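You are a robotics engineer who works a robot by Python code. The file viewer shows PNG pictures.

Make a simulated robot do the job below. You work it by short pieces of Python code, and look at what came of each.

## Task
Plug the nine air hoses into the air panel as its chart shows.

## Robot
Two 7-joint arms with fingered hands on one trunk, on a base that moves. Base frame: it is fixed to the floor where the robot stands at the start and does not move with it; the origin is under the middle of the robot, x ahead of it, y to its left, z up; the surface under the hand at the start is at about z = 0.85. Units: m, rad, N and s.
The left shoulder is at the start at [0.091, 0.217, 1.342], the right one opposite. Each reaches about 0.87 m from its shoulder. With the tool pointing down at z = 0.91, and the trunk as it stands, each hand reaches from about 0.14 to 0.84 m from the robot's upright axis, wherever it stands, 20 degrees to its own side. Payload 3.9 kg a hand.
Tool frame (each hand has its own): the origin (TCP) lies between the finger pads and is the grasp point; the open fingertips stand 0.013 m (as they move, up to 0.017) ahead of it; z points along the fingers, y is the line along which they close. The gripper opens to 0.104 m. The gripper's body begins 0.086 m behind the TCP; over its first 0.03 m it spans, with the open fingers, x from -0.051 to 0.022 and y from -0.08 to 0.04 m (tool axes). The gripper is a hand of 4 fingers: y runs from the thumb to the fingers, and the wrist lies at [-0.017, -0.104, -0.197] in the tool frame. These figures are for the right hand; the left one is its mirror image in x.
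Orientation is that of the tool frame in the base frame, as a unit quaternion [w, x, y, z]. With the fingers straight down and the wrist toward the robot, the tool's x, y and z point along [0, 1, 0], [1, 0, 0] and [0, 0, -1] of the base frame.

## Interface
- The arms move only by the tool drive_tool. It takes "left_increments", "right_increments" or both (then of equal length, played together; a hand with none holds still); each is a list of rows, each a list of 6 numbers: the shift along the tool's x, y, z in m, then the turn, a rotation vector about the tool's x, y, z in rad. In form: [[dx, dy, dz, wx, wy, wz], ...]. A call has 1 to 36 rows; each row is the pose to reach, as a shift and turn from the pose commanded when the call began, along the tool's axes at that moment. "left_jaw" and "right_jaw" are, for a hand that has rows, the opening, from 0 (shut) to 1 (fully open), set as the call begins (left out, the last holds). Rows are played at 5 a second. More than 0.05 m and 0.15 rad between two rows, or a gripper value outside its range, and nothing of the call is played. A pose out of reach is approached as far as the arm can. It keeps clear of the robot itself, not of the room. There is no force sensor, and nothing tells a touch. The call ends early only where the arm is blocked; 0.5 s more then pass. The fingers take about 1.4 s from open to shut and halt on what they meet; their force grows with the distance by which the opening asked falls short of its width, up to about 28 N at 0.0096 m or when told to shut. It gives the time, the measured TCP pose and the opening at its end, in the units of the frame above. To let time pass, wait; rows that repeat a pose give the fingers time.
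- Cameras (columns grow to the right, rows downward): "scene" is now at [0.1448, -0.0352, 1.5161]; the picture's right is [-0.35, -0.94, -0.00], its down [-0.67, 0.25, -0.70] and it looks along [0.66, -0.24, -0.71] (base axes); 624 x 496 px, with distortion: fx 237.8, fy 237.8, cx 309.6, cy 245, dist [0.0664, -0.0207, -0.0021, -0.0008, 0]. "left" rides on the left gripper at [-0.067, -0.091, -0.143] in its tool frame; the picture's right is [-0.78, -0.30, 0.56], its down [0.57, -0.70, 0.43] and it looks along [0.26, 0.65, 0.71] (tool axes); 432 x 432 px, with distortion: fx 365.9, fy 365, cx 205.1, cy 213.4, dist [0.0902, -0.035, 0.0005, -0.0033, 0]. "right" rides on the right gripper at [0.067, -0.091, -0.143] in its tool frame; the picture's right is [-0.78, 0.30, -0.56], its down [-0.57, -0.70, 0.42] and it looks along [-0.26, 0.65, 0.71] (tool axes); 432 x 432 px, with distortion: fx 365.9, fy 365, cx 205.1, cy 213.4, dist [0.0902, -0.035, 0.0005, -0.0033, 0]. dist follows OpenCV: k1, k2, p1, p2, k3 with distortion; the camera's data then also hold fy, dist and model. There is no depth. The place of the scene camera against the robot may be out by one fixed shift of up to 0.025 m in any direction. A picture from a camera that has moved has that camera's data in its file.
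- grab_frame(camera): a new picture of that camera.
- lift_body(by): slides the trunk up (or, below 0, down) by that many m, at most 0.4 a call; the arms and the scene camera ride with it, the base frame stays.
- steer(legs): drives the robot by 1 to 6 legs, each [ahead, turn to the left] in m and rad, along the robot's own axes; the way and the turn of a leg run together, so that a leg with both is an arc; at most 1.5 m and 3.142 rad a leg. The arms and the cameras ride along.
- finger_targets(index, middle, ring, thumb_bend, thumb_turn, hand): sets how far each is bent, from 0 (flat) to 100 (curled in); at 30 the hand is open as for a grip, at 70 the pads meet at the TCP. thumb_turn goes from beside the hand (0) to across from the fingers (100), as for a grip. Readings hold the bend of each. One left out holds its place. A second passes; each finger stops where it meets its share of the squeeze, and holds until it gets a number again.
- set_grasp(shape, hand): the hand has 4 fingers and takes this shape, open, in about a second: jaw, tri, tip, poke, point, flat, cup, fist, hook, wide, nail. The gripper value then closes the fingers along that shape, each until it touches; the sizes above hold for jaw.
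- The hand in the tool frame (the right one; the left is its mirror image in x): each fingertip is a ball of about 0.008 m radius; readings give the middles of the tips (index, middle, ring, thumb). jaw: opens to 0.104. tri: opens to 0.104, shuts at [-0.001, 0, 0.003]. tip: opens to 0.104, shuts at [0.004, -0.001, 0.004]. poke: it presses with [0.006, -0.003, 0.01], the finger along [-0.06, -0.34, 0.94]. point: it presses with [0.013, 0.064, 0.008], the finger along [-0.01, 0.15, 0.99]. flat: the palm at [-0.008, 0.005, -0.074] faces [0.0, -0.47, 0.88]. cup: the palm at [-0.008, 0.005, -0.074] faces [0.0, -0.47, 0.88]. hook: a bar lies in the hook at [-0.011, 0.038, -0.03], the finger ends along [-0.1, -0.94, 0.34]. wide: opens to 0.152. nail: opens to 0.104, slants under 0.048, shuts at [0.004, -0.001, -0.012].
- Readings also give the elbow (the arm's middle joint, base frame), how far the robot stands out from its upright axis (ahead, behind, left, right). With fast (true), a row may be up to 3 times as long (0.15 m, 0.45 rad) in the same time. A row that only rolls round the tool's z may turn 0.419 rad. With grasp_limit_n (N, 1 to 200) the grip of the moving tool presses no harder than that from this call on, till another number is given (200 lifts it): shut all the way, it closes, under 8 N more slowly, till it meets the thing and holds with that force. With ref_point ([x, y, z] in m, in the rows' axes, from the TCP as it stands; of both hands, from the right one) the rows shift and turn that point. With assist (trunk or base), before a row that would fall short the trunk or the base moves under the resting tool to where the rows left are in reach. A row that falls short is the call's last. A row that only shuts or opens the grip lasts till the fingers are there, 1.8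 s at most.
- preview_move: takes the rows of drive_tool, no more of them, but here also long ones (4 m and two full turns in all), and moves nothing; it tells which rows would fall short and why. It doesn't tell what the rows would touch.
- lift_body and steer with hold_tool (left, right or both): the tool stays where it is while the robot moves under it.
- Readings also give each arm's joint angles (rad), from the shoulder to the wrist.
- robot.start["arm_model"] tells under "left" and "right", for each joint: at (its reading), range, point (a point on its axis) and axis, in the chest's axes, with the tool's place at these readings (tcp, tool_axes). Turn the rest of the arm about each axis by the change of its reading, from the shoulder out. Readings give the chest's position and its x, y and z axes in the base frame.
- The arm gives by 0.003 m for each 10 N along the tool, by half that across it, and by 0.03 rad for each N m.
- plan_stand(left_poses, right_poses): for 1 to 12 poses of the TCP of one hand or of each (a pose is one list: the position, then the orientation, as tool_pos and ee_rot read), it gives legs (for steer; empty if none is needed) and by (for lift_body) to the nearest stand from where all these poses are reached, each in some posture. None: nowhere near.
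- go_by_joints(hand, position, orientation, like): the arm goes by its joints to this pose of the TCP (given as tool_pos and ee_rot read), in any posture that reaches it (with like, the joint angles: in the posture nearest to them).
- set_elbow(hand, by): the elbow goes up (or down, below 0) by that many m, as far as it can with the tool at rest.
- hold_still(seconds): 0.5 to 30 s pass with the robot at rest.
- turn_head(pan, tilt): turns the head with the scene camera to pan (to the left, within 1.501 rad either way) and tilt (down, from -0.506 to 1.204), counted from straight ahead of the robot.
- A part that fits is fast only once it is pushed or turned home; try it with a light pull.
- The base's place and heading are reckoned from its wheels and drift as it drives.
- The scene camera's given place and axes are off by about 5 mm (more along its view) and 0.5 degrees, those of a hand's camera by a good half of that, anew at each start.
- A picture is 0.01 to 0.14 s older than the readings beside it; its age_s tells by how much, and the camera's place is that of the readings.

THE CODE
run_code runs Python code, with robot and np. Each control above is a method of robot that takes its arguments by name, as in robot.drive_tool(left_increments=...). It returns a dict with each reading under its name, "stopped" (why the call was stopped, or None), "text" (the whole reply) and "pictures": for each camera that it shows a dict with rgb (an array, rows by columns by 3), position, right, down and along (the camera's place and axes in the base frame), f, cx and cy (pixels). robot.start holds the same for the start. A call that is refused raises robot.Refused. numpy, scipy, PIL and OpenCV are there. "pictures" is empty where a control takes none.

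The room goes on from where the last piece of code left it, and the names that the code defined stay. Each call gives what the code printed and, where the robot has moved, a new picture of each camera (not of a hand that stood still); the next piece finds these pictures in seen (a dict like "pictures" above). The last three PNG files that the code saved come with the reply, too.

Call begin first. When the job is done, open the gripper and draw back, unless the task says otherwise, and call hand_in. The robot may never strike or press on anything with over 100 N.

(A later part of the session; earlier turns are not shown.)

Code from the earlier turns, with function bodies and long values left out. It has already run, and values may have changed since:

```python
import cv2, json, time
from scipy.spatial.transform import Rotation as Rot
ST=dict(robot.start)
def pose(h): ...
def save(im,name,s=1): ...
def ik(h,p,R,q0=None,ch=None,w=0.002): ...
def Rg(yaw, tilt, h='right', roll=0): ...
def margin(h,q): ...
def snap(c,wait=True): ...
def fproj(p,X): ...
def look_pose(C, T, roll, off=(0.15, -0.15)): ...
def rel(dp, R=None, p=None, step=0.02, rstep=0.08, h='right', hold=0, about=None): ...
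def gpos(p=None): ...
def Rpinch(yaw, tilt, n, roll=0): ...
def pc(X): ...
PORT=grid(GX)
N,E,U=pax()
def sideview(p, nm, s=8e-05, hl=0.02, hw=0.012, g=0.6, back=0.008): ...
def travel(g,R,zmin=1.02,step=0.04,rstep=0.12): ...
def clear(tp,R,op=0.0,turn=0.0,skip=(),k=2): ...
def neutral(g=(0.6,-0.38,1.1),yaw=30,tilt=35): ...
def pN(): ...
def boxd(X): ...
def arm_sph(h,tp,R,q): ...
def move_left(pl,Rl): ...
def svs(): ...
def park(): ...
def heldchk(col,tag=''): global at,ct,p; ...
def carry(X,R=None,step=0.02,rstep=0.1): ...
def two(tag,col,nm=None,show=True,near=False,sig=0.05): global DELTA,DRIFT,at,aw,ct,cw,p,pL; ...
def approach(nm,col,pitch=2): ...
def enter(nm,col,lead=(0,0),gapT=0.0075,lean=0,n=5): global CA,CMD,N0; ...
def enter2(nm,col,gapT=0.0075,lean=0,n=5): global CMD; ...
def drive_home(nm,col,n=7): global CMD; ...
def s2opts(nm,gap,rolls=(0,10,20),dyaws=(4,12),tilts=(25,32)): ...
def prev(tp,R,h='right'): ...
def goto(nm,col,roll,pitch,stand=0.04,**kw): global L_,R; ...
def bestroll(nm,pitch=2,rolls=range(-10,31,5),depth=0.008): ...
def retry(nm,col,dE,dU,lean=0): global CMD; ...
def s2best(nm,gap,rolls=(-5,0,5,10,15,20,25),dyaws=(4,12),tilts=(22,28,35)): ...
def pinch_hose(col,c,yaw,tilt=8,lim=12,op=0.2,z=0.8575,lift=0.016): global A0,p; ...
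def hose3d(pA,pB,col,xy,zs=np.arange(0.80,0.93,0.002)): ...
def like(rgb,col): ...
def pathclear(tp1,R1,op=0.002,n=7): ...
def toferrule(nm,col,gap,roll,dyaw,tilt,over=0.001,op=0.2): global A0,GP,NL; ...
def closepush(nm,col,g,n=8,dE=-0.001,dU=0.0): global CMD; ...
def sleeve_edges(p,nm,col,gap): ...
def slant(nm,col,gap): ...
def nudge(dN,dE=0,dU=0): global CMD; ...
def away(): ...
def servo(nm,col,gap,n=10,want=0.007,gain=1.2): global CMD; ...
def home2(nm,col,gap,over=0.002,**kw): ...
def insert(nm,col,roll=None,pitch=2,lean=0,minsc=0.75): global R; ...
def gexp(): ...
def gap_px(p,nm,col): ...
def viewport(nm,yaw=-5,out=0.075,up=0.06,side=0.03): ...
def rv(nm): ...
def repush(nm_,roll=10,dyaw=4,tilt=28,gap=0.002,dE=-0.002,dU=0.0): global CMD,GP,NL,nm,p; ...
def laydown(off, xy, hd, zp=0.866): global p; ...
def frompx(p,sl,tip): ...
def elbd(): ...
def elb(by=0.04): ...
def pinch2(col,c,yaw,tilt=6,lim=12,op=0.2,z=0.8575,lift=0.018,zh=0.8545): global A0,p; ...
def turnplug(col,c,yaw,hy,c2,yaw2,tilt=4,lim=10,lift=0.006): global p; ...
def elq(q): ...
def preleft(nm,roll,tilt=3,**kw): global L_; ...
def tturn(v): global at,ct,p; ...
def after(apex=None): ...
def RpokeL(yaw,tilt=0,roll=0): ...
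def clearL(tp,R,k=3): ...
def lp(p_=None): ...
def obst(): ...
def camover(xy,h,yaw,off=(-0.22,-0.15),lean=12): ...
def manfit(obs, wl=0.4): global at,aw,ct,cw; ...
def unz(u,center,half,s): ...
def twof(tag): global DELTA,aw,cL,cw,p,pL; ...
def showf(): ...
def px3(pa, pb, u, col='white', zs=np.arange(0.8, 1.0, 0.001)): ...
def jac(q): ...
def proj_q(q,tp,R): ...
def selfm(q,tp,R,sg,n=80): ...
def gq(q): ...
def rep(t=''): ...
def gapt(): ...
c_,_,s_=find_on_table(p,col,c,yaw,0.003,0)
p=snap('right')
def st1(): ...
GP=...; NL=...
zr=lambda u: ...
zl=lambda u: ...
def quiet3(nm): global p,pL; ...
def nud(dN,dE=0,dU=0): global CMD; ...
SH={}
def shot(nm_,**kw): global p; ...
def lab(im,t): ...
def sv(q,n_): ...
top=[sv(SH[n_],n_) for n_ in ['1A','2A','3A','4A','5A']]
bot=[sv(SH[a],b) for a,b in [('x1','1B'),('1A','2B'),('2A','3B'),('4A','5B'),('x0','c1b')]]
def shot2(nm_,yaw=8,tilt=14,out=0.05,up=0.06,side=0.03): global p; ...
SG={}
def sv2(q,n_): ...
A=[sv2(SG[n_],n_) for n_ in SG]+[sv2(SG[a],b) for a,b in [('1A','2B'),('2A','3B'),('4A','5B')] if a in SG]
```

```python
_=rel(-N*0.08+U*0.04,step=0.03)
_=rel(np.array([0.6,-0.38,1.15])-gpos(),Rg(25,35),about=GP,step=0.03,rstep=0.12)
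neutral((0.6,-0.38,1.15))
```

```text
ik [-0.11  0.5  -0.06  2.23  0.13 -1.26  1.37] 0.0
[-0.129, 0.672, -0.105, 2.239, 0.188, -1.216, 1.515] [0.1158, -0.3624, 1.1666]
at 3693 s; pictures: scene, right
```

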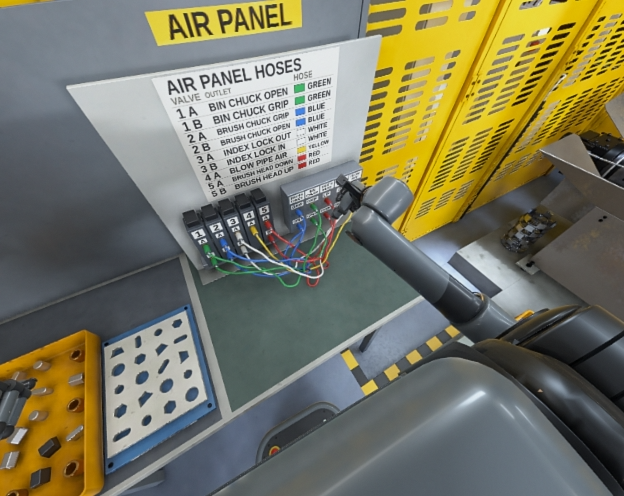

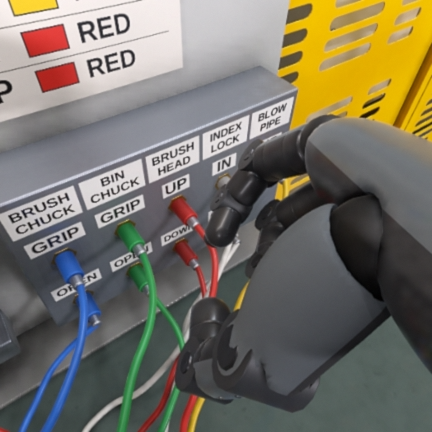

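```python
mp=np.array([0.067,-0.091,-0.143]);mR=np.array([[-0.78,0.30,-0.56],[-0.57,-0.70,0.42],[-0.26,0.65,0.71]]).T
u_,_s,v_=np.linalg.svd(mR);mR=u_@v_
def lookR(C,T,roll,off=(-0.27,-0.17)):
    C=np.array(C,float);d=np.array(T,float)-C;d/=np.linalg.norm(d)
    r=np.cross(d,N+U*0.7);r/=np.linalg.norm(r);Rc=np.array([r,np.cross(d,r),d]).T@Rot.from_euler('z',roll,degrees=True).as_matrix()
    o=np.array([off[0],off[1],1.]);o/=np.linalg.norm(o);ax=np.cross(o,[0,0,1.]);Rc=Rc@Rot.from_rotvec(ax/np.linalg.norm(ax)*np.arcsin(np.linalg.norm(ax))).as_matrix()
    Rt=Rc@mR.T;return C-Rt@mp,Rt
def planview(C,T):
    out=[];R0=pose('right')[1]
    for roll in range(-90,91,15):
        tp,R=lookR(C,T,roll);q,e=ik('right',tp,R,q0=np.array(ST['right_joint angles']));m=margin('right',q)
        X,r=arm_sph('right',tp,R,q);zc=(X[:,2]-r).min();bc=(boxd(X)-r).min();an=np.degrees(Rot.from_matrix(R0.T@R).magnitude())
        if e<0.002 and m>0.2 and zc>1.05 and bc>0.04 and q[1]<1.6: out.append((an,roll,round(m,2),round(zc,3),round(bc,3),tp,R,q))
    out.sort(key=lambda t:t[0])
    for o in out[:2]: print(np.round(o[0]),o[1:5],o[5].round(3),o[7].round(2))
    return out[0] if out else None
T=np.array([0.67,-0.29,0.89])
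for C in [(0.6,-0.3,1.30),(0.48,-0.27,1.26),(0.55,-0.15,1.28),(0.53,-0.42,1.26)]:
    print(C);planview(C,T)
```

```text
(0.6, -0.3, 1.3)
45.0 (30, np.float64(0.29), np.float64(1.114), np.float64(0.174)) [ 0.551 -0.294  1.125] [ 0.71  1.55 -0.9   2.22  1.47 -1.23  1.93]
47.0 (15, np.float64(0.36), np.float64(1.115), np.float64(0.157)) [ 0.553 -0.314  1.124] [ 0.87  1.56 -1.06  2.15  1.52 -1.21  1.61]
(0.48, -0.27, 1.26)
75.0 (-45, np.float64(0.21), np.float64(1.107), np.float64(0.166)) [ 0.533 -0.352  1.106] [ 0.19  1.46 -0.47  2.3   0.96 -1.17  0.72]
88.0 (-60, np.float64(0.24), np.float64(1.115), np.float64(0.156)) [ 0.551 -0.356  1.116] [ 0.35  1.45 -0.6   2.27  0.96 -1.19  0.5 ]
(0.55, -0.15, 1.28)
77.0 (-45, np.float64(0.24), np.float64(1.14), np.float64(0.154)) [ 0.56  -0.272  1.145] [ 1.42  1.32 -1.59  2.28  1.14 -1.45  1.26]
91.0 (-60, np.float64(0.31), np.float64(1.144), np.float64(0.14)) [ 0.579 -0.277  1.152] [ 1.48  1.25 -1.63  2.2   1.16 -1.45  0.99]
(0.53, -0.42, 1.26)
48.0 (30, np.float64(0.51), np.float64(1.07), np.float64(0.188)) [ 0.513 -0.373  1.085] [-0.1   1.47 -0.17  2.01  1.71 -1.03  1.21]
49.0 (15, np.float64(0.59), np.float64(1.07), np.float64(0.169)) [ 0.519 -0.392  1.08 ] [ 0.02  1.45 -0.26  1.92  1.71 -1.07  0.93]
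at 3693 s; pictures: none, as the robot has not moved
```

```python
import itertools
def projR(tp,R,X):
    v=mR.T@(R.T@(X-tp)-mp);return np.array([205+366*v[0]/v[2],213+365*v[1]/v[2]]),v[2]
cand=[]
for x,y,z,yaw,tilt in itertools.product((0.5,0.55,0.6,0.65),(-0.45,-0.38,-0.3,-0.22),(1.08,1.13),(15,30,45,60,75),(0,12,25,35)):
    R=Rg(yaw,tilt);tp=np.array([x,y,z])-R@GP;u,d=projR(tp,R,T)
    if 75<u[0]<125 and 130<u[1]<330:
        q,e=ik('right',tp,R,q0=np.array(ST['right_joint angles']));m=margin('right',q)
        if e<0.002 and m>0.25 and q[1]<1.3: cand.append((x,y,z,yaw,tilt));print(x,y,z,yaw,tilt,u.round(),round(d,2),round(m,2),(tp+R@mp).round(2),q.round(1))
```

```text
0.5 -0.45 1.13 75 35 [ 84. 261.] 0.46 0.48 [ 0.41 -0.45  1.27] [-0.3  0.8  0.4  2.   1.4 -1.1  0.2]
0.5 -0.38 1.08 75 25 [105. 217.] 0.41 0.28 [ 0.41 -0.36  1.22] [-0.4  0.7  0.2  2.2  1.  -1.1  0.4]
0.55 -0.38 1.08 60 35 [ 93. 297.] 0.37 0.35 [ 0.46 -0.36  1.22] [-0.3  0.7  0.1  2.2  0.8 -0.9  0.7]
0.55 -0.38 1.13 60 35 [103. 319.] 0.41 0.27 [ 0.46 -0.36  1.27] [-0.3  0.8  0.2  2.2  0.9 -1.   0.8]
0.55 -0.38 1.13 75 25 [ 97. 278.] 0.42 0.32 [ 0.46 -0.36  1.27] [-0.3  1.1  0.1  2.2  1.1 -0.9  0.6]
0.55 -0.22 1.08 15 12 [ 78. 228.] 0.36 0.27 [ 0.56 -0.13  1.22] [-0.1 -0.  -0.5  2.1 -0.7 -1.7  1.4]
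0.55 -0.22 1.08 15 25 [115. 257.] 0.38 0.34 [ 0.53 -0.13  1.22] [-0.2  0.1 -0.6  2.2 -0.7 -1.5  1.6]
0.55 -0.22 1.08 30 12 [114. 226.] 0.38 0.34 [ 0.53 -0.13  1.22] [-0.2  0.1 -0.5  2.2 -0.6 -1.6  1.2]
0.55 -0.22 1.08 45 0 [118. 209.] 0.38 0.33 [ 0.53 -0.11  1.21] [-0.1  0.1 -0.5  2.2 -0.5 -1.7  0.9]
0.55 -0.22 1.13 15 25 [116. 280.] 0.42 0.26 [ 0.53 -0.13  1.27] [-0.2  0.  -0.6  2.3 -0.7 -1.6  1.5]
0.55 -0.22 1.13 30 12 [105. 248.] 0.42 0.26 [ 0.53 -0.13  1.27] [-0.1 -0.  -0.5  2.2 -0.6 -1.7  1.1]
0.6 -0.38 1.08 75 35 [116. 318.] 0.36 0.58 [ 0.51 -0.38  1.22] [-0.1  1.1 -0.1  1.9  1.3 -0.7  0.5]
0.6 -0.3 1.08 45 12 [ 87. 295.] 0.33 0.39 [ 0.56 -0.21  1.22] [ 0.   0.4 -0.3  2.1 -0.  -1.5  1.1]
0.6 -0.3 1.08 60 12 [106. 289.] 0.34 0.33 [ 0.54 -0.23  1.22] [ 0.1  1.  -0.5  2.2  0.3 -1.2  1.3]
0.6 -0.3 1.08 75 0 [ 91. 265.] 0.34 0.33 [ 0.53 -0.22  1.21] [ 0.2  1.1 -0.7  2.2  0.4 -1.2  1.1]
0.6 -0.3 1.13 75 12 [116. 306.] 0.39 0.26 [ 0.52 -0.24  1.27] [ 0.1  1.2 -0.4  2.3  0.7 -1.1  1.1]
0.6 -0.22 1.08 15 12 [116. 261.] 0.36 0.25 [ 0.61 -0.13  1.22] [ 0.1 -0.  -0.5  1.9 -0.7 -1.8  1.5]
0.65 -0.3 1.08 75 0 [ 75. 318.] 0.31 0.48 [ 0.58 -0.22  1.21] [ 0.5  1.2 -0.9  2.   0.5 -1.1  1.2]
0.65 -0.22 1.08 15 0 [119. 274.] 0.35 0.38 [ 0.69 -0.12  1.21] [ 1.4  0.9 -1.7  1.9  1.  -1.6  2.6]
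0.65 -0.22 1.13 15 0 [100. 288.] 0.39 0.4 [ 0.69 -0.12  1.26] [ 1.6  0.9 -1.8  2.   1.2 -1.6  2.6]
0.65 -0.22 1.13 30 0 [114. 299.] 0.39 0.42 [ 0.66 -0.11  1.26] [ 1.4  1.  -1.7  2.1  0.9 -1.6  2.3]
at 3693 s; pictures: none, as the robot has not moved
```

```python
TV=[]
def tv(x,y,z,yaw,tilt):
    rel(np.array([x,y,z])-gpos(),Rg(yaw,tilt),about=GP,step=0.03,rstep=0.12)
    q=snap('right');q['rgb']=np.mean([q['rgb']]+[snap('right')['rgb'] for _ in range(3)],0).astype(np.uint8);TV.append(q)
    print(ST['right_joint angles'],ST['stopped'])
tv(0.55,-0.22,1.10,28,12)
tv(0.6,-0.3,1.09,52,12)
tv(0.52,-0.4,1.10,72,28)
for q,f in zip(TV,'abc'): save(cv2.resize(q['rgb'][:,:300],None,fx=3,fy=3,interpolation=cv2.INTER_CUBIC),f+'.png')
```

```text
[0.08, 0.527, -0.705, 2.276, -0.23, -1.852, 1.672] None
[0.045, 0.77, -0.421, 2.189, 0.202, -1.37, 1.253] None
[-0.426, 1.023, 0.164, 2.18, 1.145, -0.841, 0.545] None
at 3705 s; pictures: scene, right, a.png, b.png, c.png
```

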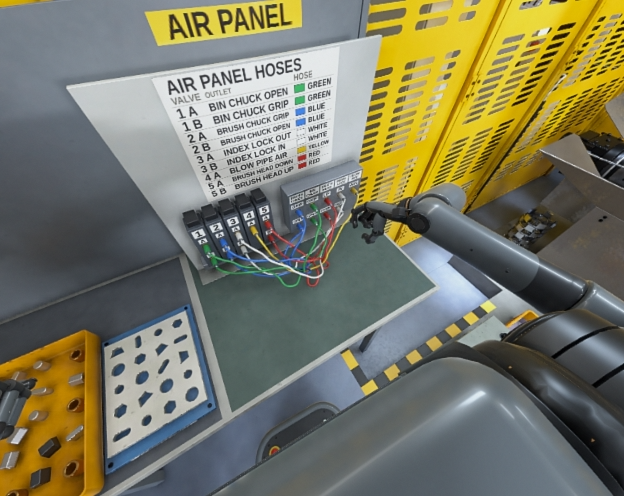

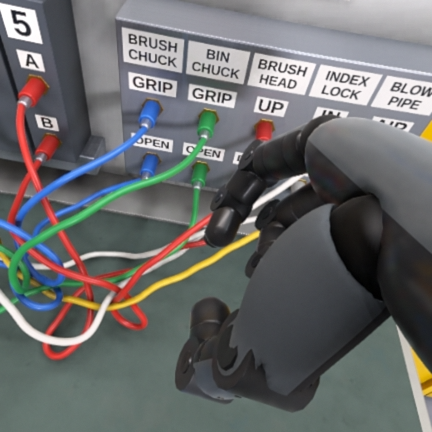

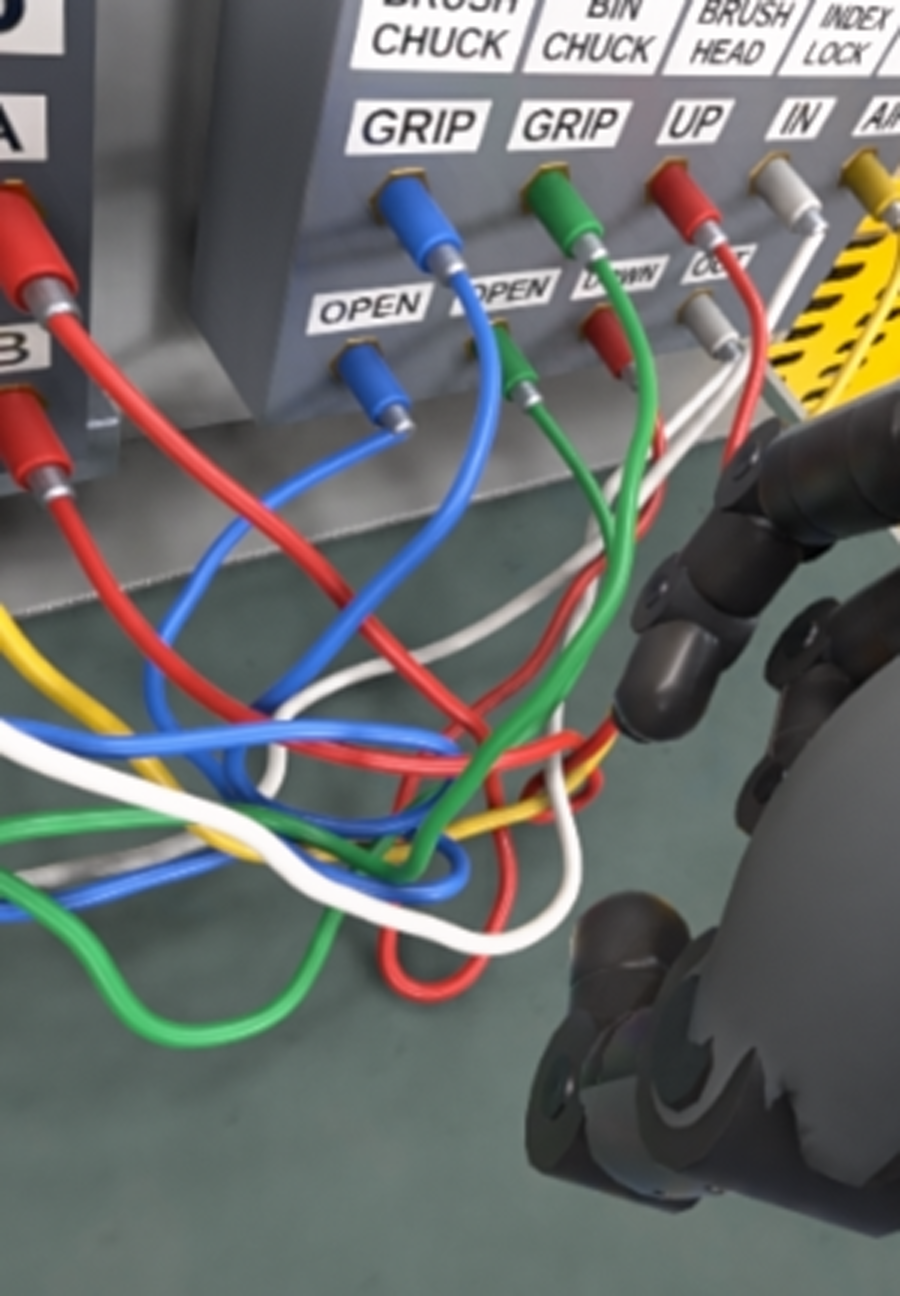

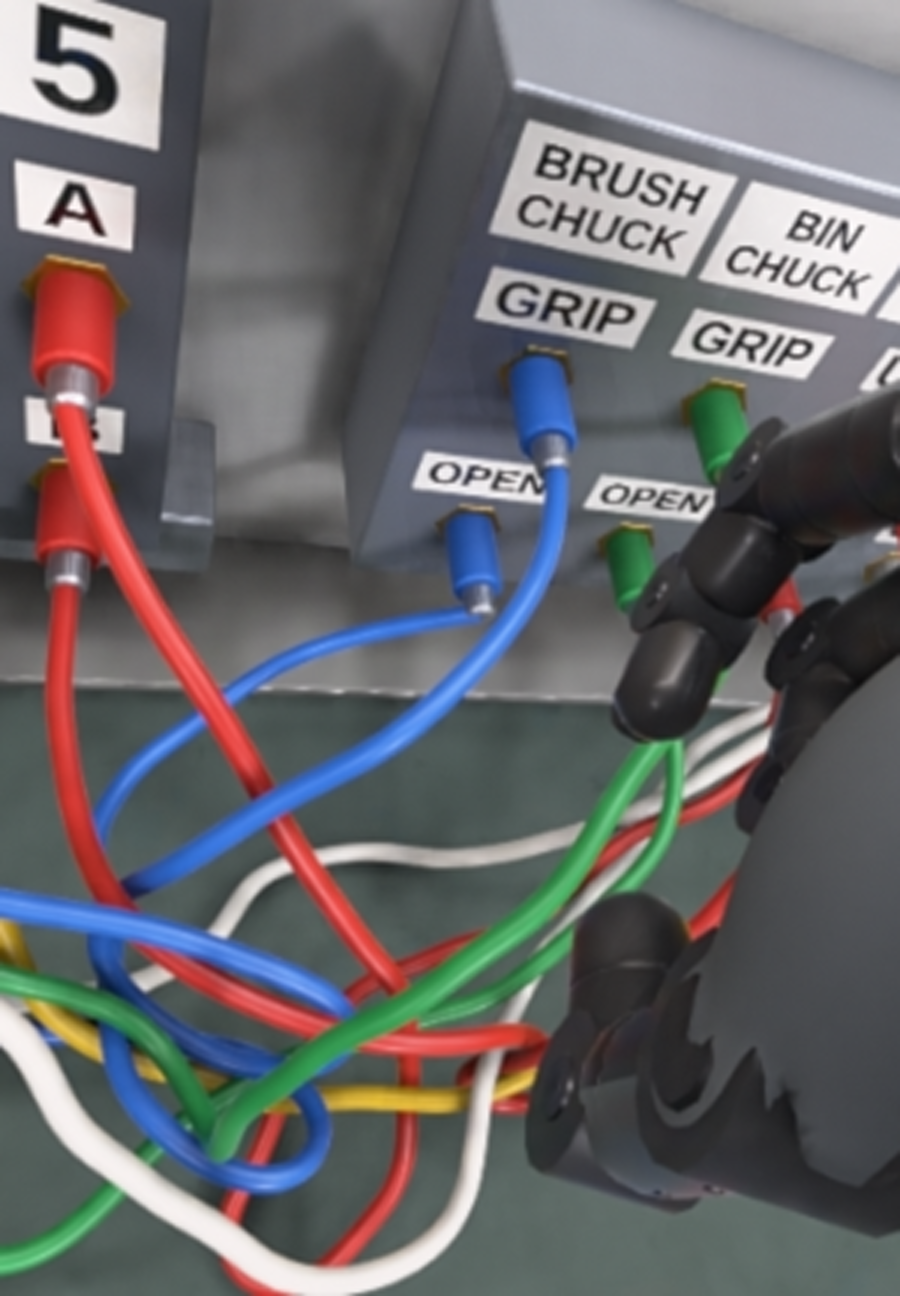

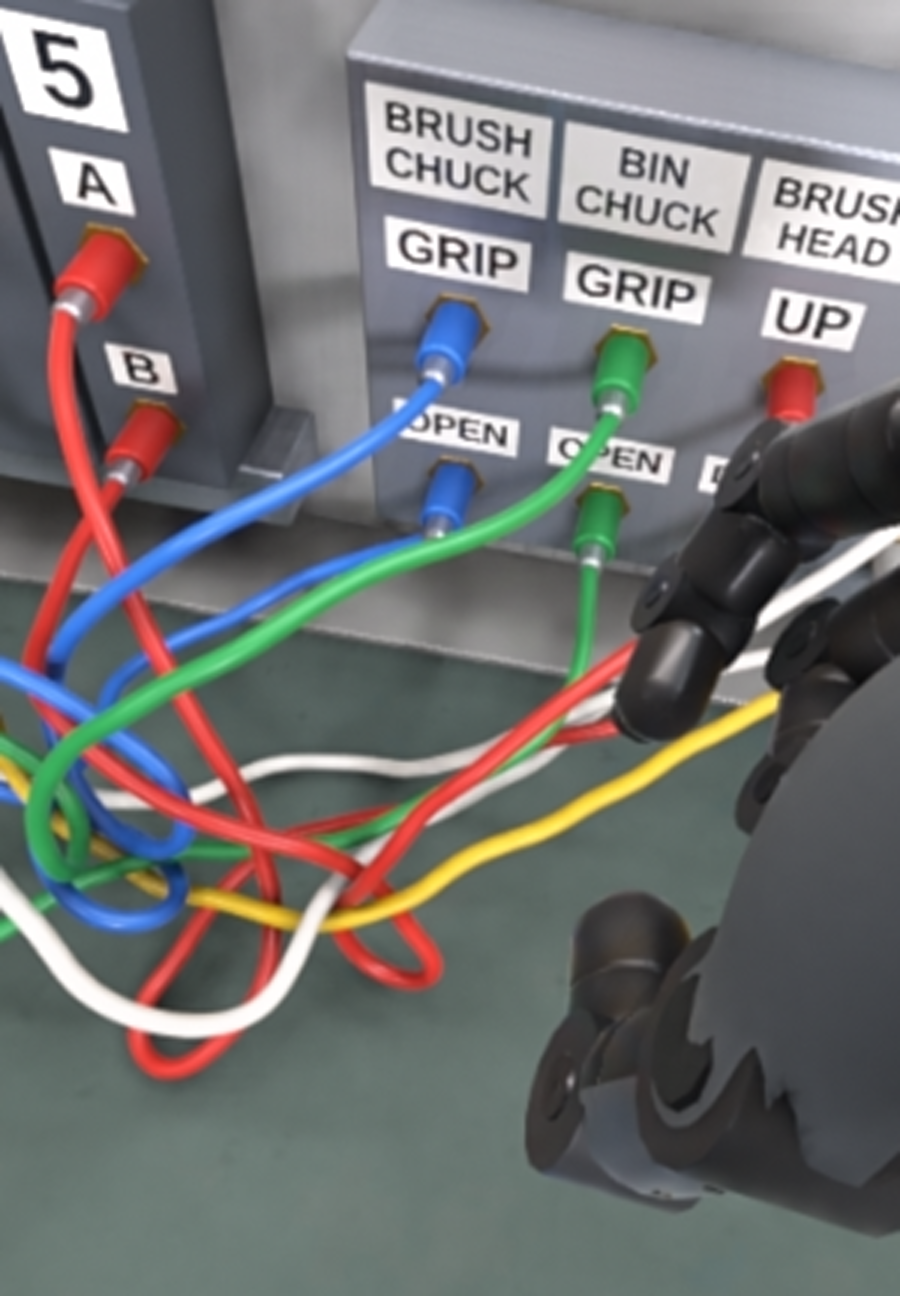

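```python
_=rel(np.array([0.5,-0.55,1.2])-gpos(),Rg(40,28),about=GP,step=0.03,rstep=0.12)
def planL(C,T,off=(0.27,-0.15)):
    out=[];R0=pose('left')[1]
    for roll in range(-180,180,15):
        tp,R=look_pose(np.array(C,float),T,roll,off);an=np.degrees(Rot.from_matrix(R0.T@R).magnitude())
        if an>100: continue
        q,e=ik('left',tp,R,q0=np.array(ST['left_joint angles']));m=margin('left',q)
        X,r=arm_sph('left',tp,R,q);zc=(X[:,2]-r).min();bc=(boxd(X)-r).min()
        if e<0.002 and m>0.2 and zc>1.04 and bc>0.04: out.append((an,roll,round(m,2),round(zc,3),round(bc,3),tp,R,q))
    out.sort(key=lambda t:t[0])
    for o in out[:2]: print('  ',np.round(o[0]),o[1:5],o[5].round(3),o[7].round(2))
    return out[0] if out else None
T2=np.array([0.69,-0.19,0.91])
PL_={}
for C in [(0.62,0.02,1.2),(0.58,-0.05,1.25),(0.52,-0.1,1.25),(0.68,0.05,1.18),(0.66,-0.08,1.28)]:
    print(C);PL_[C]=planL(C,T2)
```

```text
(0.62, 0.02, 1.2)
   40.0 (135, np.float64(0.85), np.float64(1.1), np.float64(0.114)) [ 0.682 -0.128  1.114] [ 1.25  0.79 -1.36  1.66 -1.87  0.7   1.6 ]
   42.0 (120, np.float64(0.92), np.float64(1.101), np.float64(0.099)) [ 0.698 -0.117  1.11 ] [ 1.24  0.78 -1.34  1.59 -1.81  0.72  1.76]
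(0.58, -0.05, 1.25)
   52.0 (150, np.float64(0.95), np.float64(1.126), np.float64(0.136)) [ 0.662 -0.167  1.138] [ 1.56  0.55 -1.51  1.55 -1.9   0.95  1.92]
   53.0 (135, np.float64(0.91), np.float64(1.128), np.float64(0.123)) [ 0.678 -0.155  1.138] [ 1.52  0.56 -1.47  1.5  -1.88  0.97  2.1 ]
(0.52, -0.1, 1.25)
   58.0 (165, np.float64(0.71), np.float64(1.125), np.float64(0.161)) [ 0.634 -0.191  1.141] [ 1.56  0.37 -1.63  1.8   0.89 -1.24 -0.57]
   59.0 (150, np.float64(0.72), np.float64(1.13), np.float64(0.149)) [ 0.646 -0.176  1.143] [ 1.56  0.4  -1.61  1.79  0.91 -1.24 -0.36]
(0.68, 0.05, 1.18)
   38.0 (120, np.float64(1.04), np.float64(1.091), np.float64(0.076)) [ 0.717 -0.11   1.102] [ 1.07  0.8  -1.24  1.47 -1.42  0.69  1.03]
   40.0 (135, np.float64(0.96), np.float64(1.09), np.float64(0.093)) [ 0.699 -0.115  1.106] [ 1.05  0.84 -1.24  1.56 -1.46  0.66  0.82]
(0.66, -0.08, 1.28)
   61.0 (135, np.float64(0.81), np.float64(1.138), np.float64(0.097)) [ 0.703 -0.193  1.144] [ 1.55  0.41 -1.48  1.14 -1.49  1.05  1.35]
   61.0 (120, np.float64(0.79), np.float64(1.138), np.float64(0.084)) [ 0.72  -0.182  1.142] [ 1.55  0.39 -1.48  1.04 -1.47  1.07  1.53]
at 3707 s; pictures: scene, right
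```

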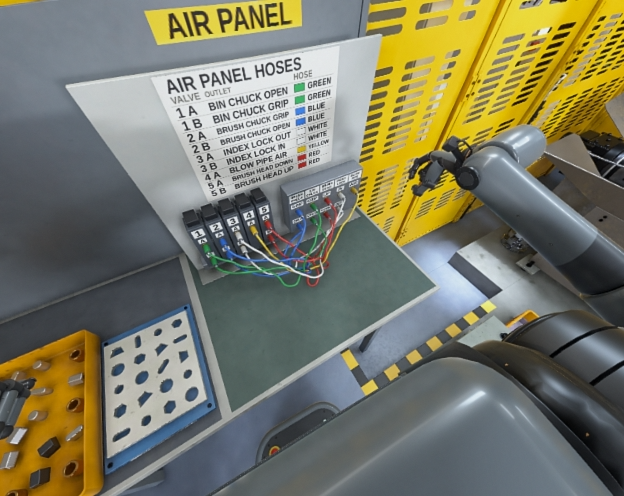

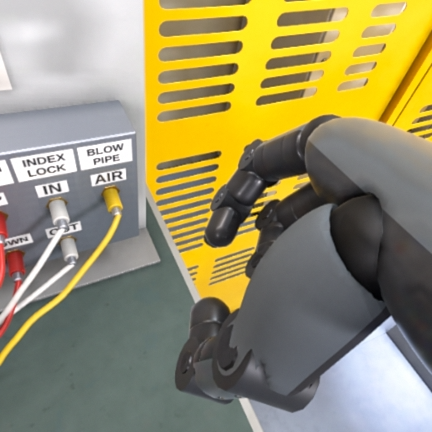

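```python
LV=[]
for C in [(0.62,0.02,1.2),(0.58,-0.05,1.25),(0.52,-0.1,1.25)]:
    o=PL_[C];move_left(o[5],o[6])
    q=snap('left',False);q['rgb']=np.mean([q['rgb']]+[snap('left',False)['rgb'] for _ in range(3)],0).astype(np.uint8);LV.append(q)
for q,f in zip(LV,'abc'): save(cv2.resize(q['rgb'][::-1,::-1][:,:300],None,fx=3,fy=3,interpolation=cv2.INTER_CUBIC),f+'.png')
```

```text
left direct [0.114 0.1   0.384]
left direct [0.115 0.101 0.321]
left direct [0.139 0.128 0.251]
at 3713 s; pictures: scene, left, a.png, b.png, c.png
```

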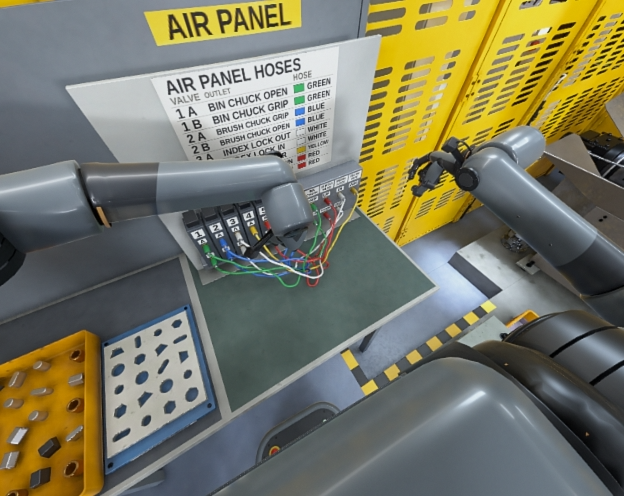

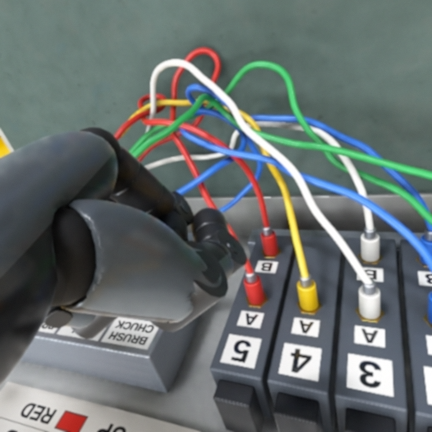

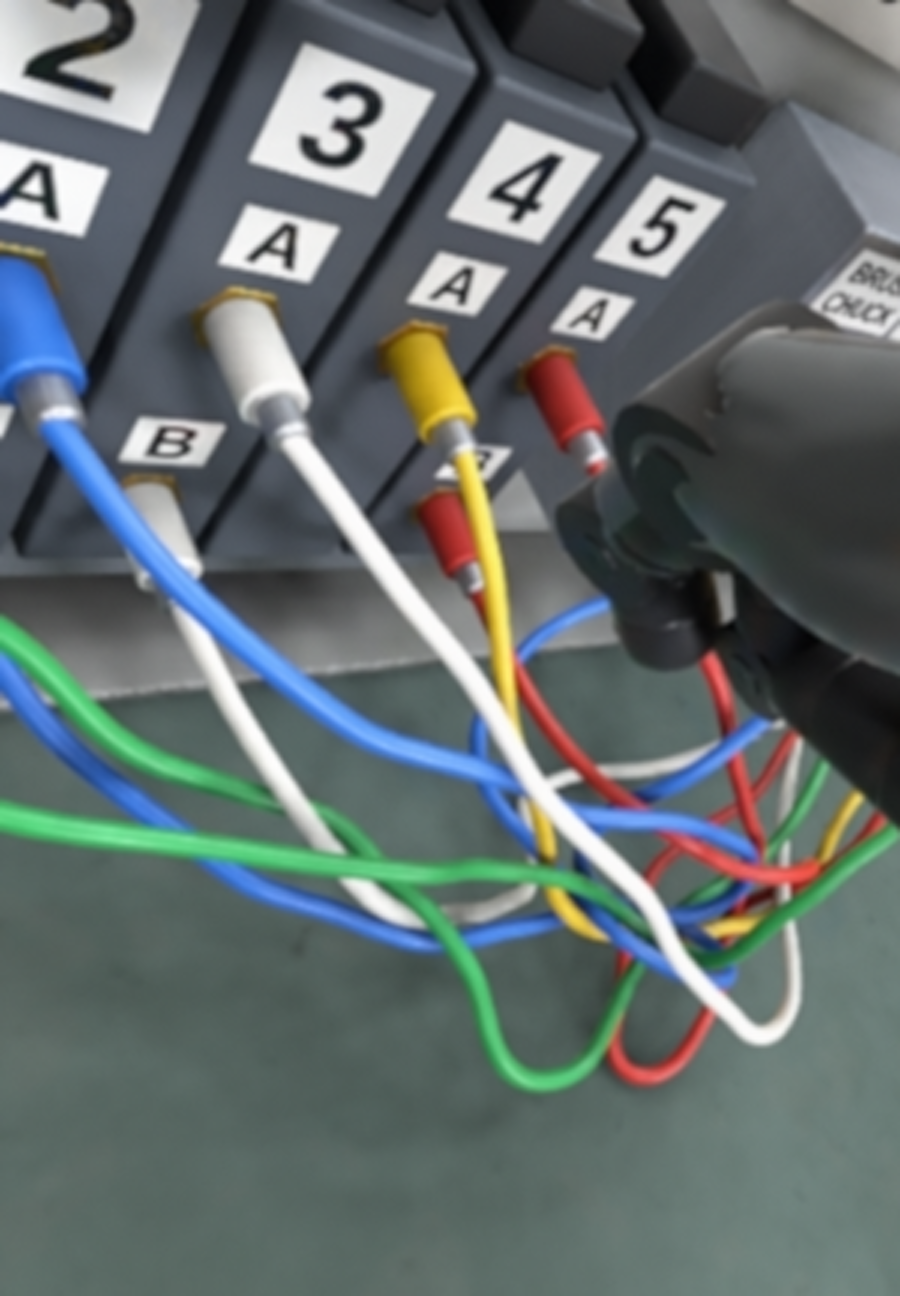

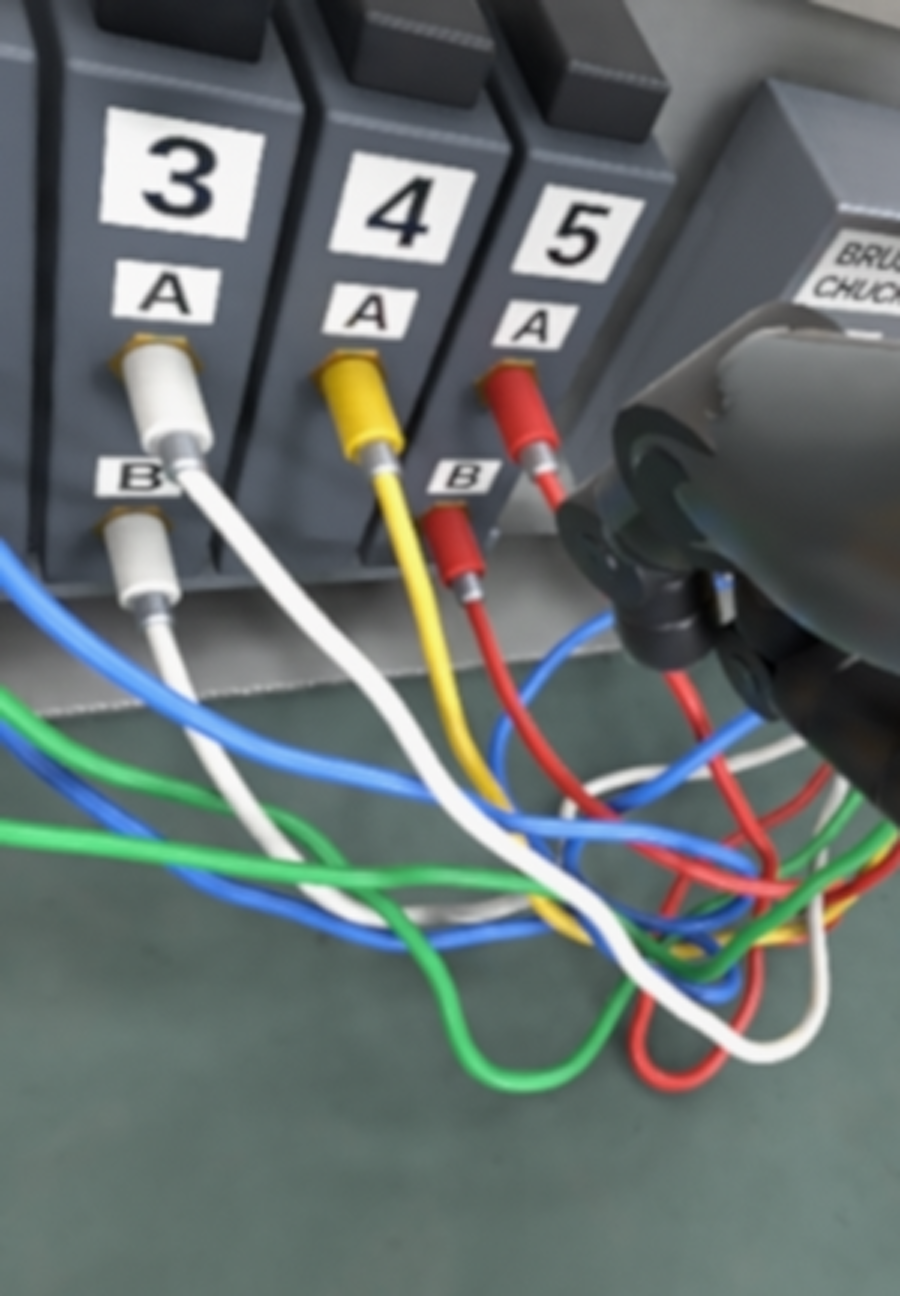

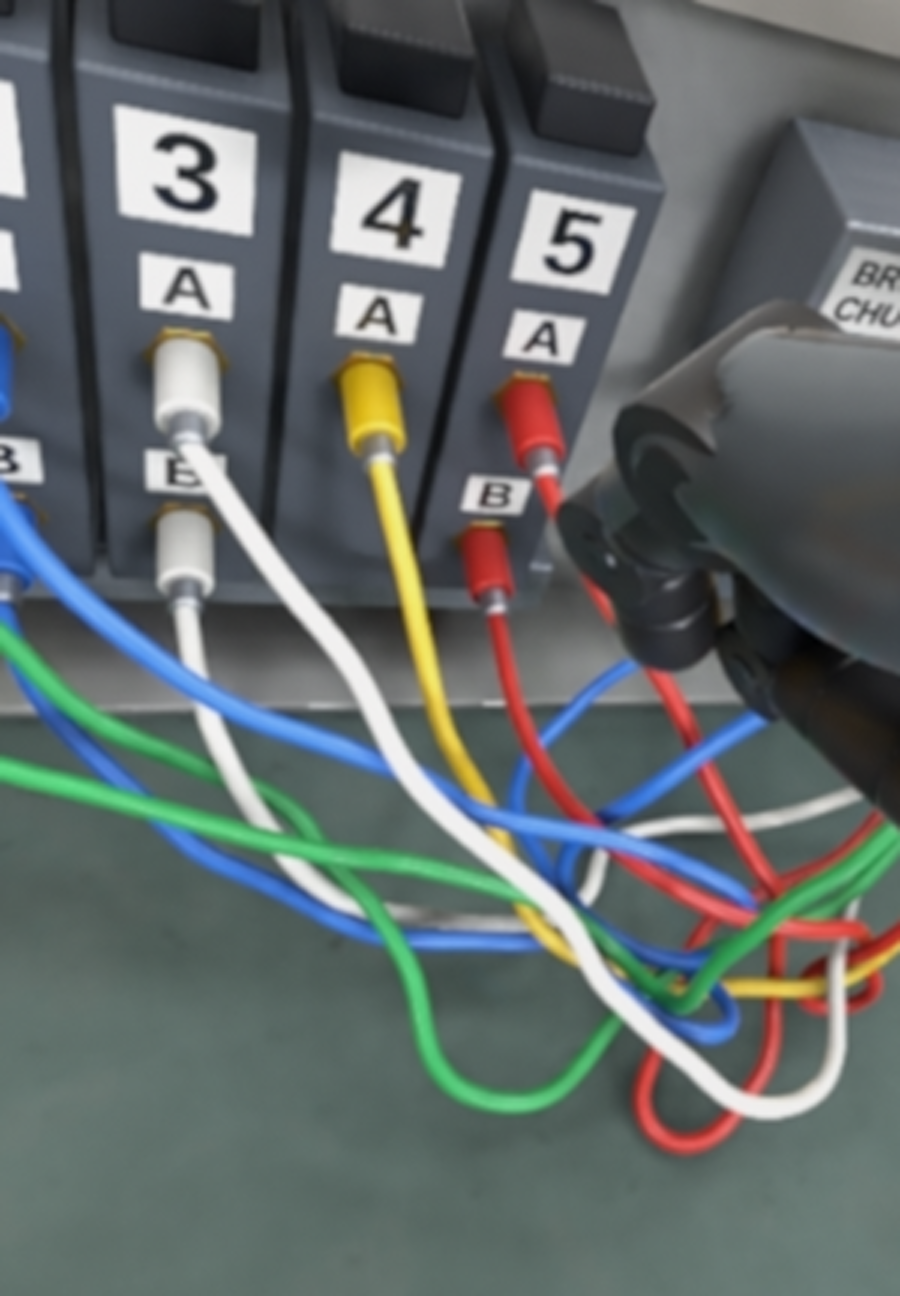

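```python
T3=np.array([0.72,-0.10,0.93])
LV2=[]
for C in [(0.52,0.02,1.22),(0.6,0.12,1.18)]:
    o=planL(C,T3)
    if o is None: continue
    move_left(o[5],o[6])
    q=snap('left',False);q['rgb']=np.mean([q['rgb']]+[snap('left',False)['rgb'] for _ in range(3)],0).astype(np.uint8);LV2.append(q)
for q,f in zip(LV2,'abc'): save(cv2.resize(q['rgb'][::-1,::-1][60:,:340],None,fx=3,fy=3,interpolation=cv2.INTER_CUBIC),f+'.png')
```

```text
10.0 (165, np.float64(0.44), np.float64(1.114), np.float64(0.166)) [ 0.642 -0.085  1.135] [ 1.39  0.72 -1.43  1.96 -2.43  1.2   2.3 ]
   16.0 (150, np.float64(0.43), np.float64(1.12), np.float64(0.156)) [ 0.655 -0.07   1.138] [ 1.27  0.76 -1.3   1.95 -2.43  1.24  2.41]
left direct [0.162 0.13  0.263]
mv err [ 0.0027  0.0025 -0.0001] 0.005 ["left joints allow a turn about the tool's z of: [2.094, -0.524]", 'trunk travel left (down, up): [-0.851, 0.089]']
   22.0 (135, np.float64(0.58), np.float64(1.098), np.float64(0.121)) [ 0.692 -0.023  1.116] [ 0.77  1.03 -0.94  1.93 -2.13  0.73  1.63]
   22.0 (150, np.float64(0.52), np.float64(1.095), np.float64(0.136)) [ 0.675 -0.033  1.116] [ 0.71  1.02 -0.92  1.99 -2.2   0.74  1.42]
left direct [0.121 0.126 0.393]
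at 3716 s; pictures: scene, left, a.png, b.png
```

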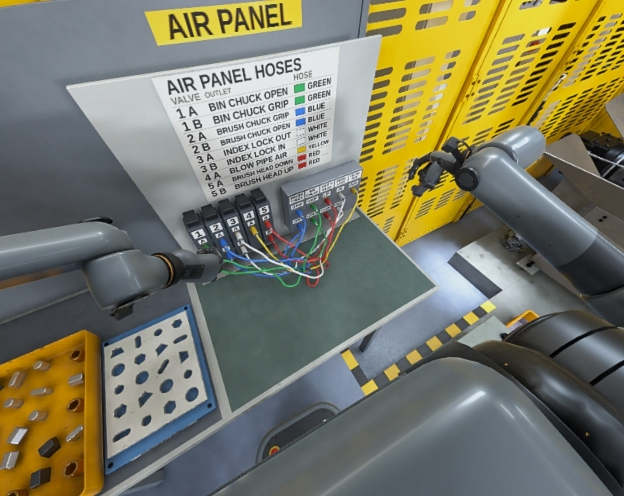

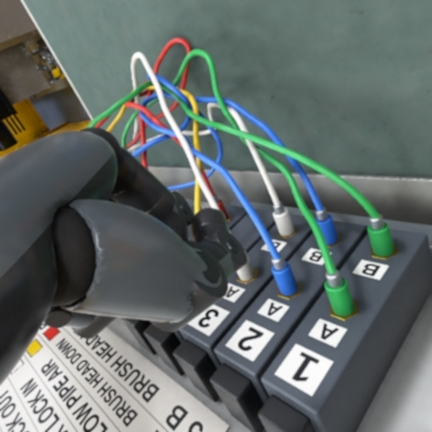

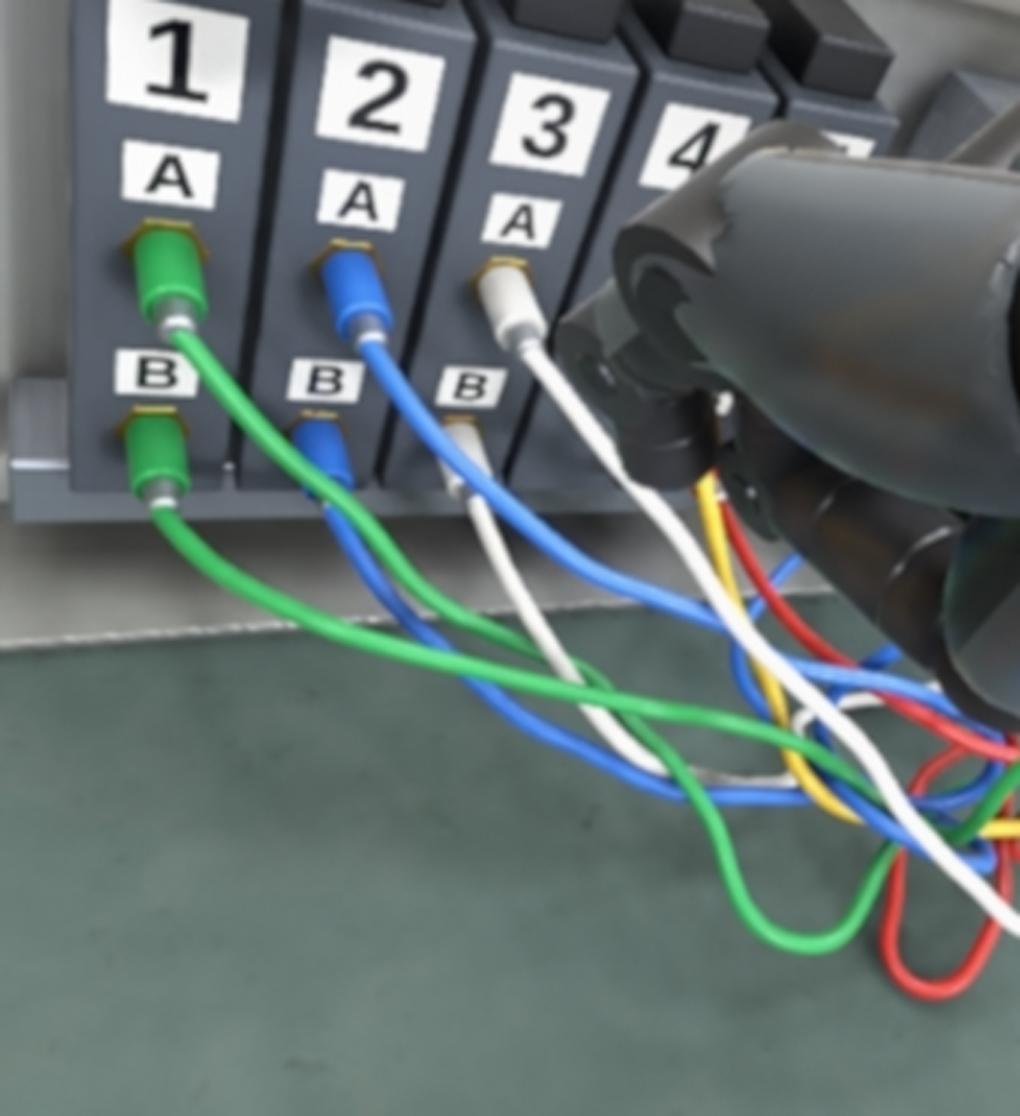

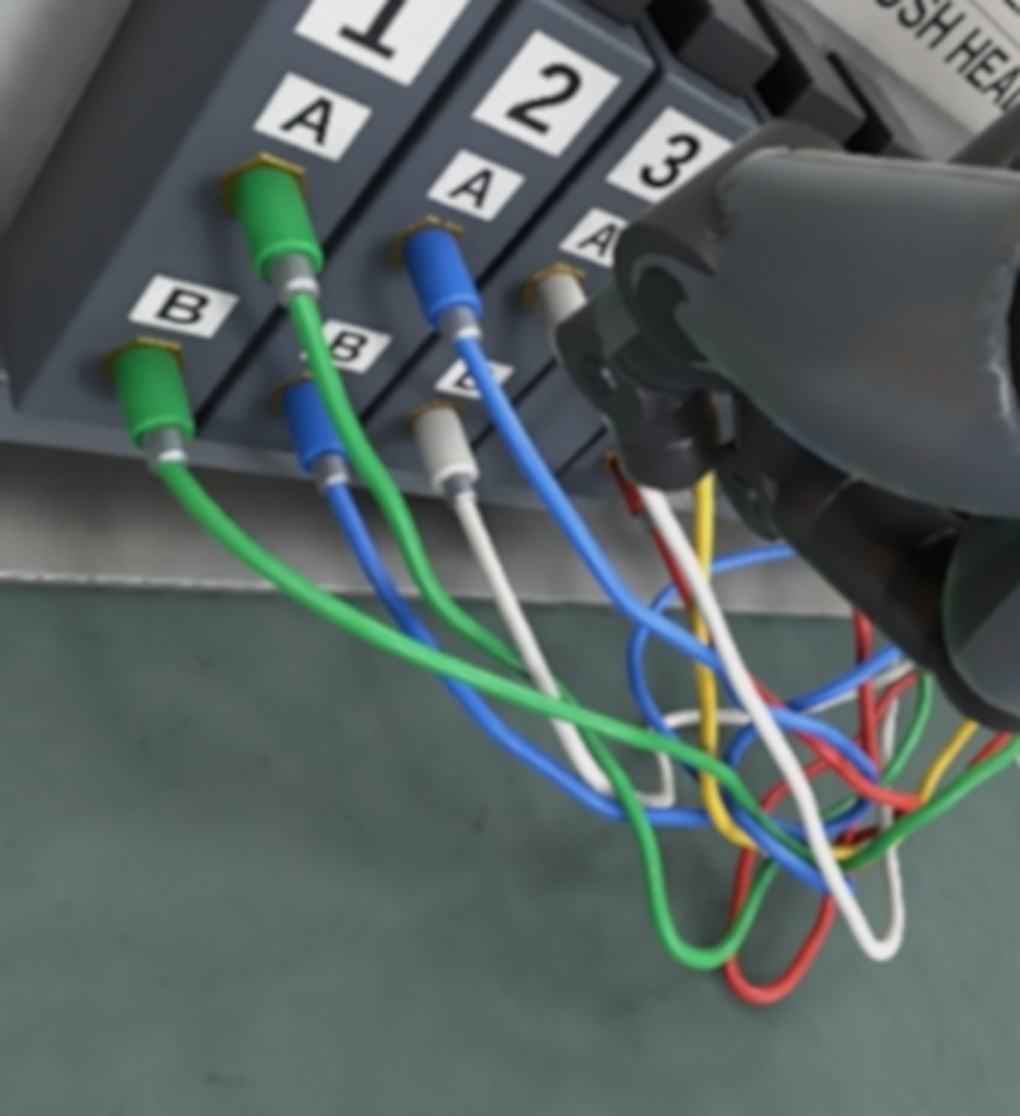

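```python
VW=TV+LV+LV2
def masks(q):
    im=cv2.resize(q['rgb'],None,fx=2,fy=2,interpolation=cv2.INTER_CUBIC);h=cv2.cvtColor(im,cv2.COLOR_RGB2HSV).astype(int)
    blue=(h[...,0]>100)&(h[...,0]<122)&(h[...,1]>120)&(h[...,2]>50)
    other=((h[...,1]>110)&~blue&(h[...,2]>50))|((h[...,1]<40)&(h[...,2]>150))
    return blue,other
r_=0.0015
xs=np.arange(0.58,0.76,r_);ys=np.arange(-0.36,-0.14,r_);zs=np.arange(0.848,0.98,r_)
G=np.stack(np.meshgrid(xs,ys,zs,indexing='ij'),-1).reshape(-1,3)
B=np.zeros(len(G),int);BG=np.zeros(len(G),int)
k3=np.ones((3,3),np.uint8)
for q in VW:
    b,o=masks(q);b=cv2.dilate(b.astype(np.uint8),k3)>0;o=cv2.dilate(o.astype(np.uint8),k3)>0
    uv=np.round((fproj(q,G)+0.5)*2-0.5).astype(int);ok=(uv>=0).all(1)&(uv<864).all(1);uv=np.clip(uv,0,863)
    bb=b[uv[:,1],uv[:,0]]&ok;oo=o[uv[:,1],uv[:,0]]|~ok
    B+=bb;BG+=~bb&~oo
sel=(B>=5)&(BG<=1);P_=G[sel];print(sel.sum(),np.bincount(B))
import matplotlib;matplotlib.use('Agg');import matplotlib.pyplot as plt
fig,ax=plt.subplots(1,3,figsize=(18,7))
o=np.argsort(P_[:,2]);P_=P_[o]
s_=ax[0].scatter(-P_[:,1],P_[:,0],c=P_[:,2],cmap='jet',s=8);plt.colorbar(s_,ax=ax[0])
o=np.argsort(-P_[:,0]);ax[1].scatter(-P_[o,1],P_[o,2],c=P_[o,0],cmap='jet',s=8)
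o=np.argsort(P_[:,1]);ax[2].scatter(-P_[o,0],P_[o,2],c=P_[o,1],cmap='jet',s=8)
for a in ax:a.set_aspect('equal')
plt.tight_layout();plt.savefig('a.png',dpi=85)
```

```text
24546 [768643 424046 219758  87240  35604  17715   7721   3353   1176]
Traceback (most recent call last):
  File "code498", line 18, in <module>
    import matplotlib;matplotlib.use('Agg');import matplotlib.pyplot as plt
    ^^^^^^^^^^^^^^^^^
ModuleNotFoundError: No module named 'matplotlib'
at 3716 s; pictures: none, as the robot has not moved
```

```python
def plot3(P_,name='a.png'):
    def one(a,b,c,al,bl,cl,s=4500):
        im=np.zeros((int((bl[1]-bl[0])*s),int((al[1]-al[0])*s),3),np.uint8)
        cm=cv2.applyColorMap(np.arange(256,dtype=np.uint8)[None],cv2.COLORMAP_JET)[0][:,::-1]
        for i in np.argsort(c):
            cv2.circle(im,(int((a[i]-al[0])*s),int((bl[1]-b[i])*s)),3,tuple(int(v) for v in cm[int(np.clip((c[i]-cl[0])/(cl[1]-cl[0]),0,1)*255)]),-1)
        return im
    A=one(-P_[:,1],P_[:,0],P_[:,2],(0.14,0.36),(0.58,0.76),(0.85,0.97));Bm=one(-P_[:,1],P_[:,2],-P_[:,0],(0.14,0.36),(0.848,0.98),(-0.76,-0.6))
    save(np.vstack([A,Bm]),name)
sel=(B>=6)&(BG==0);print(sel.sum());plot3(G[sel])
```

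```text
8072
at 3716 s; pictures: a.png
```

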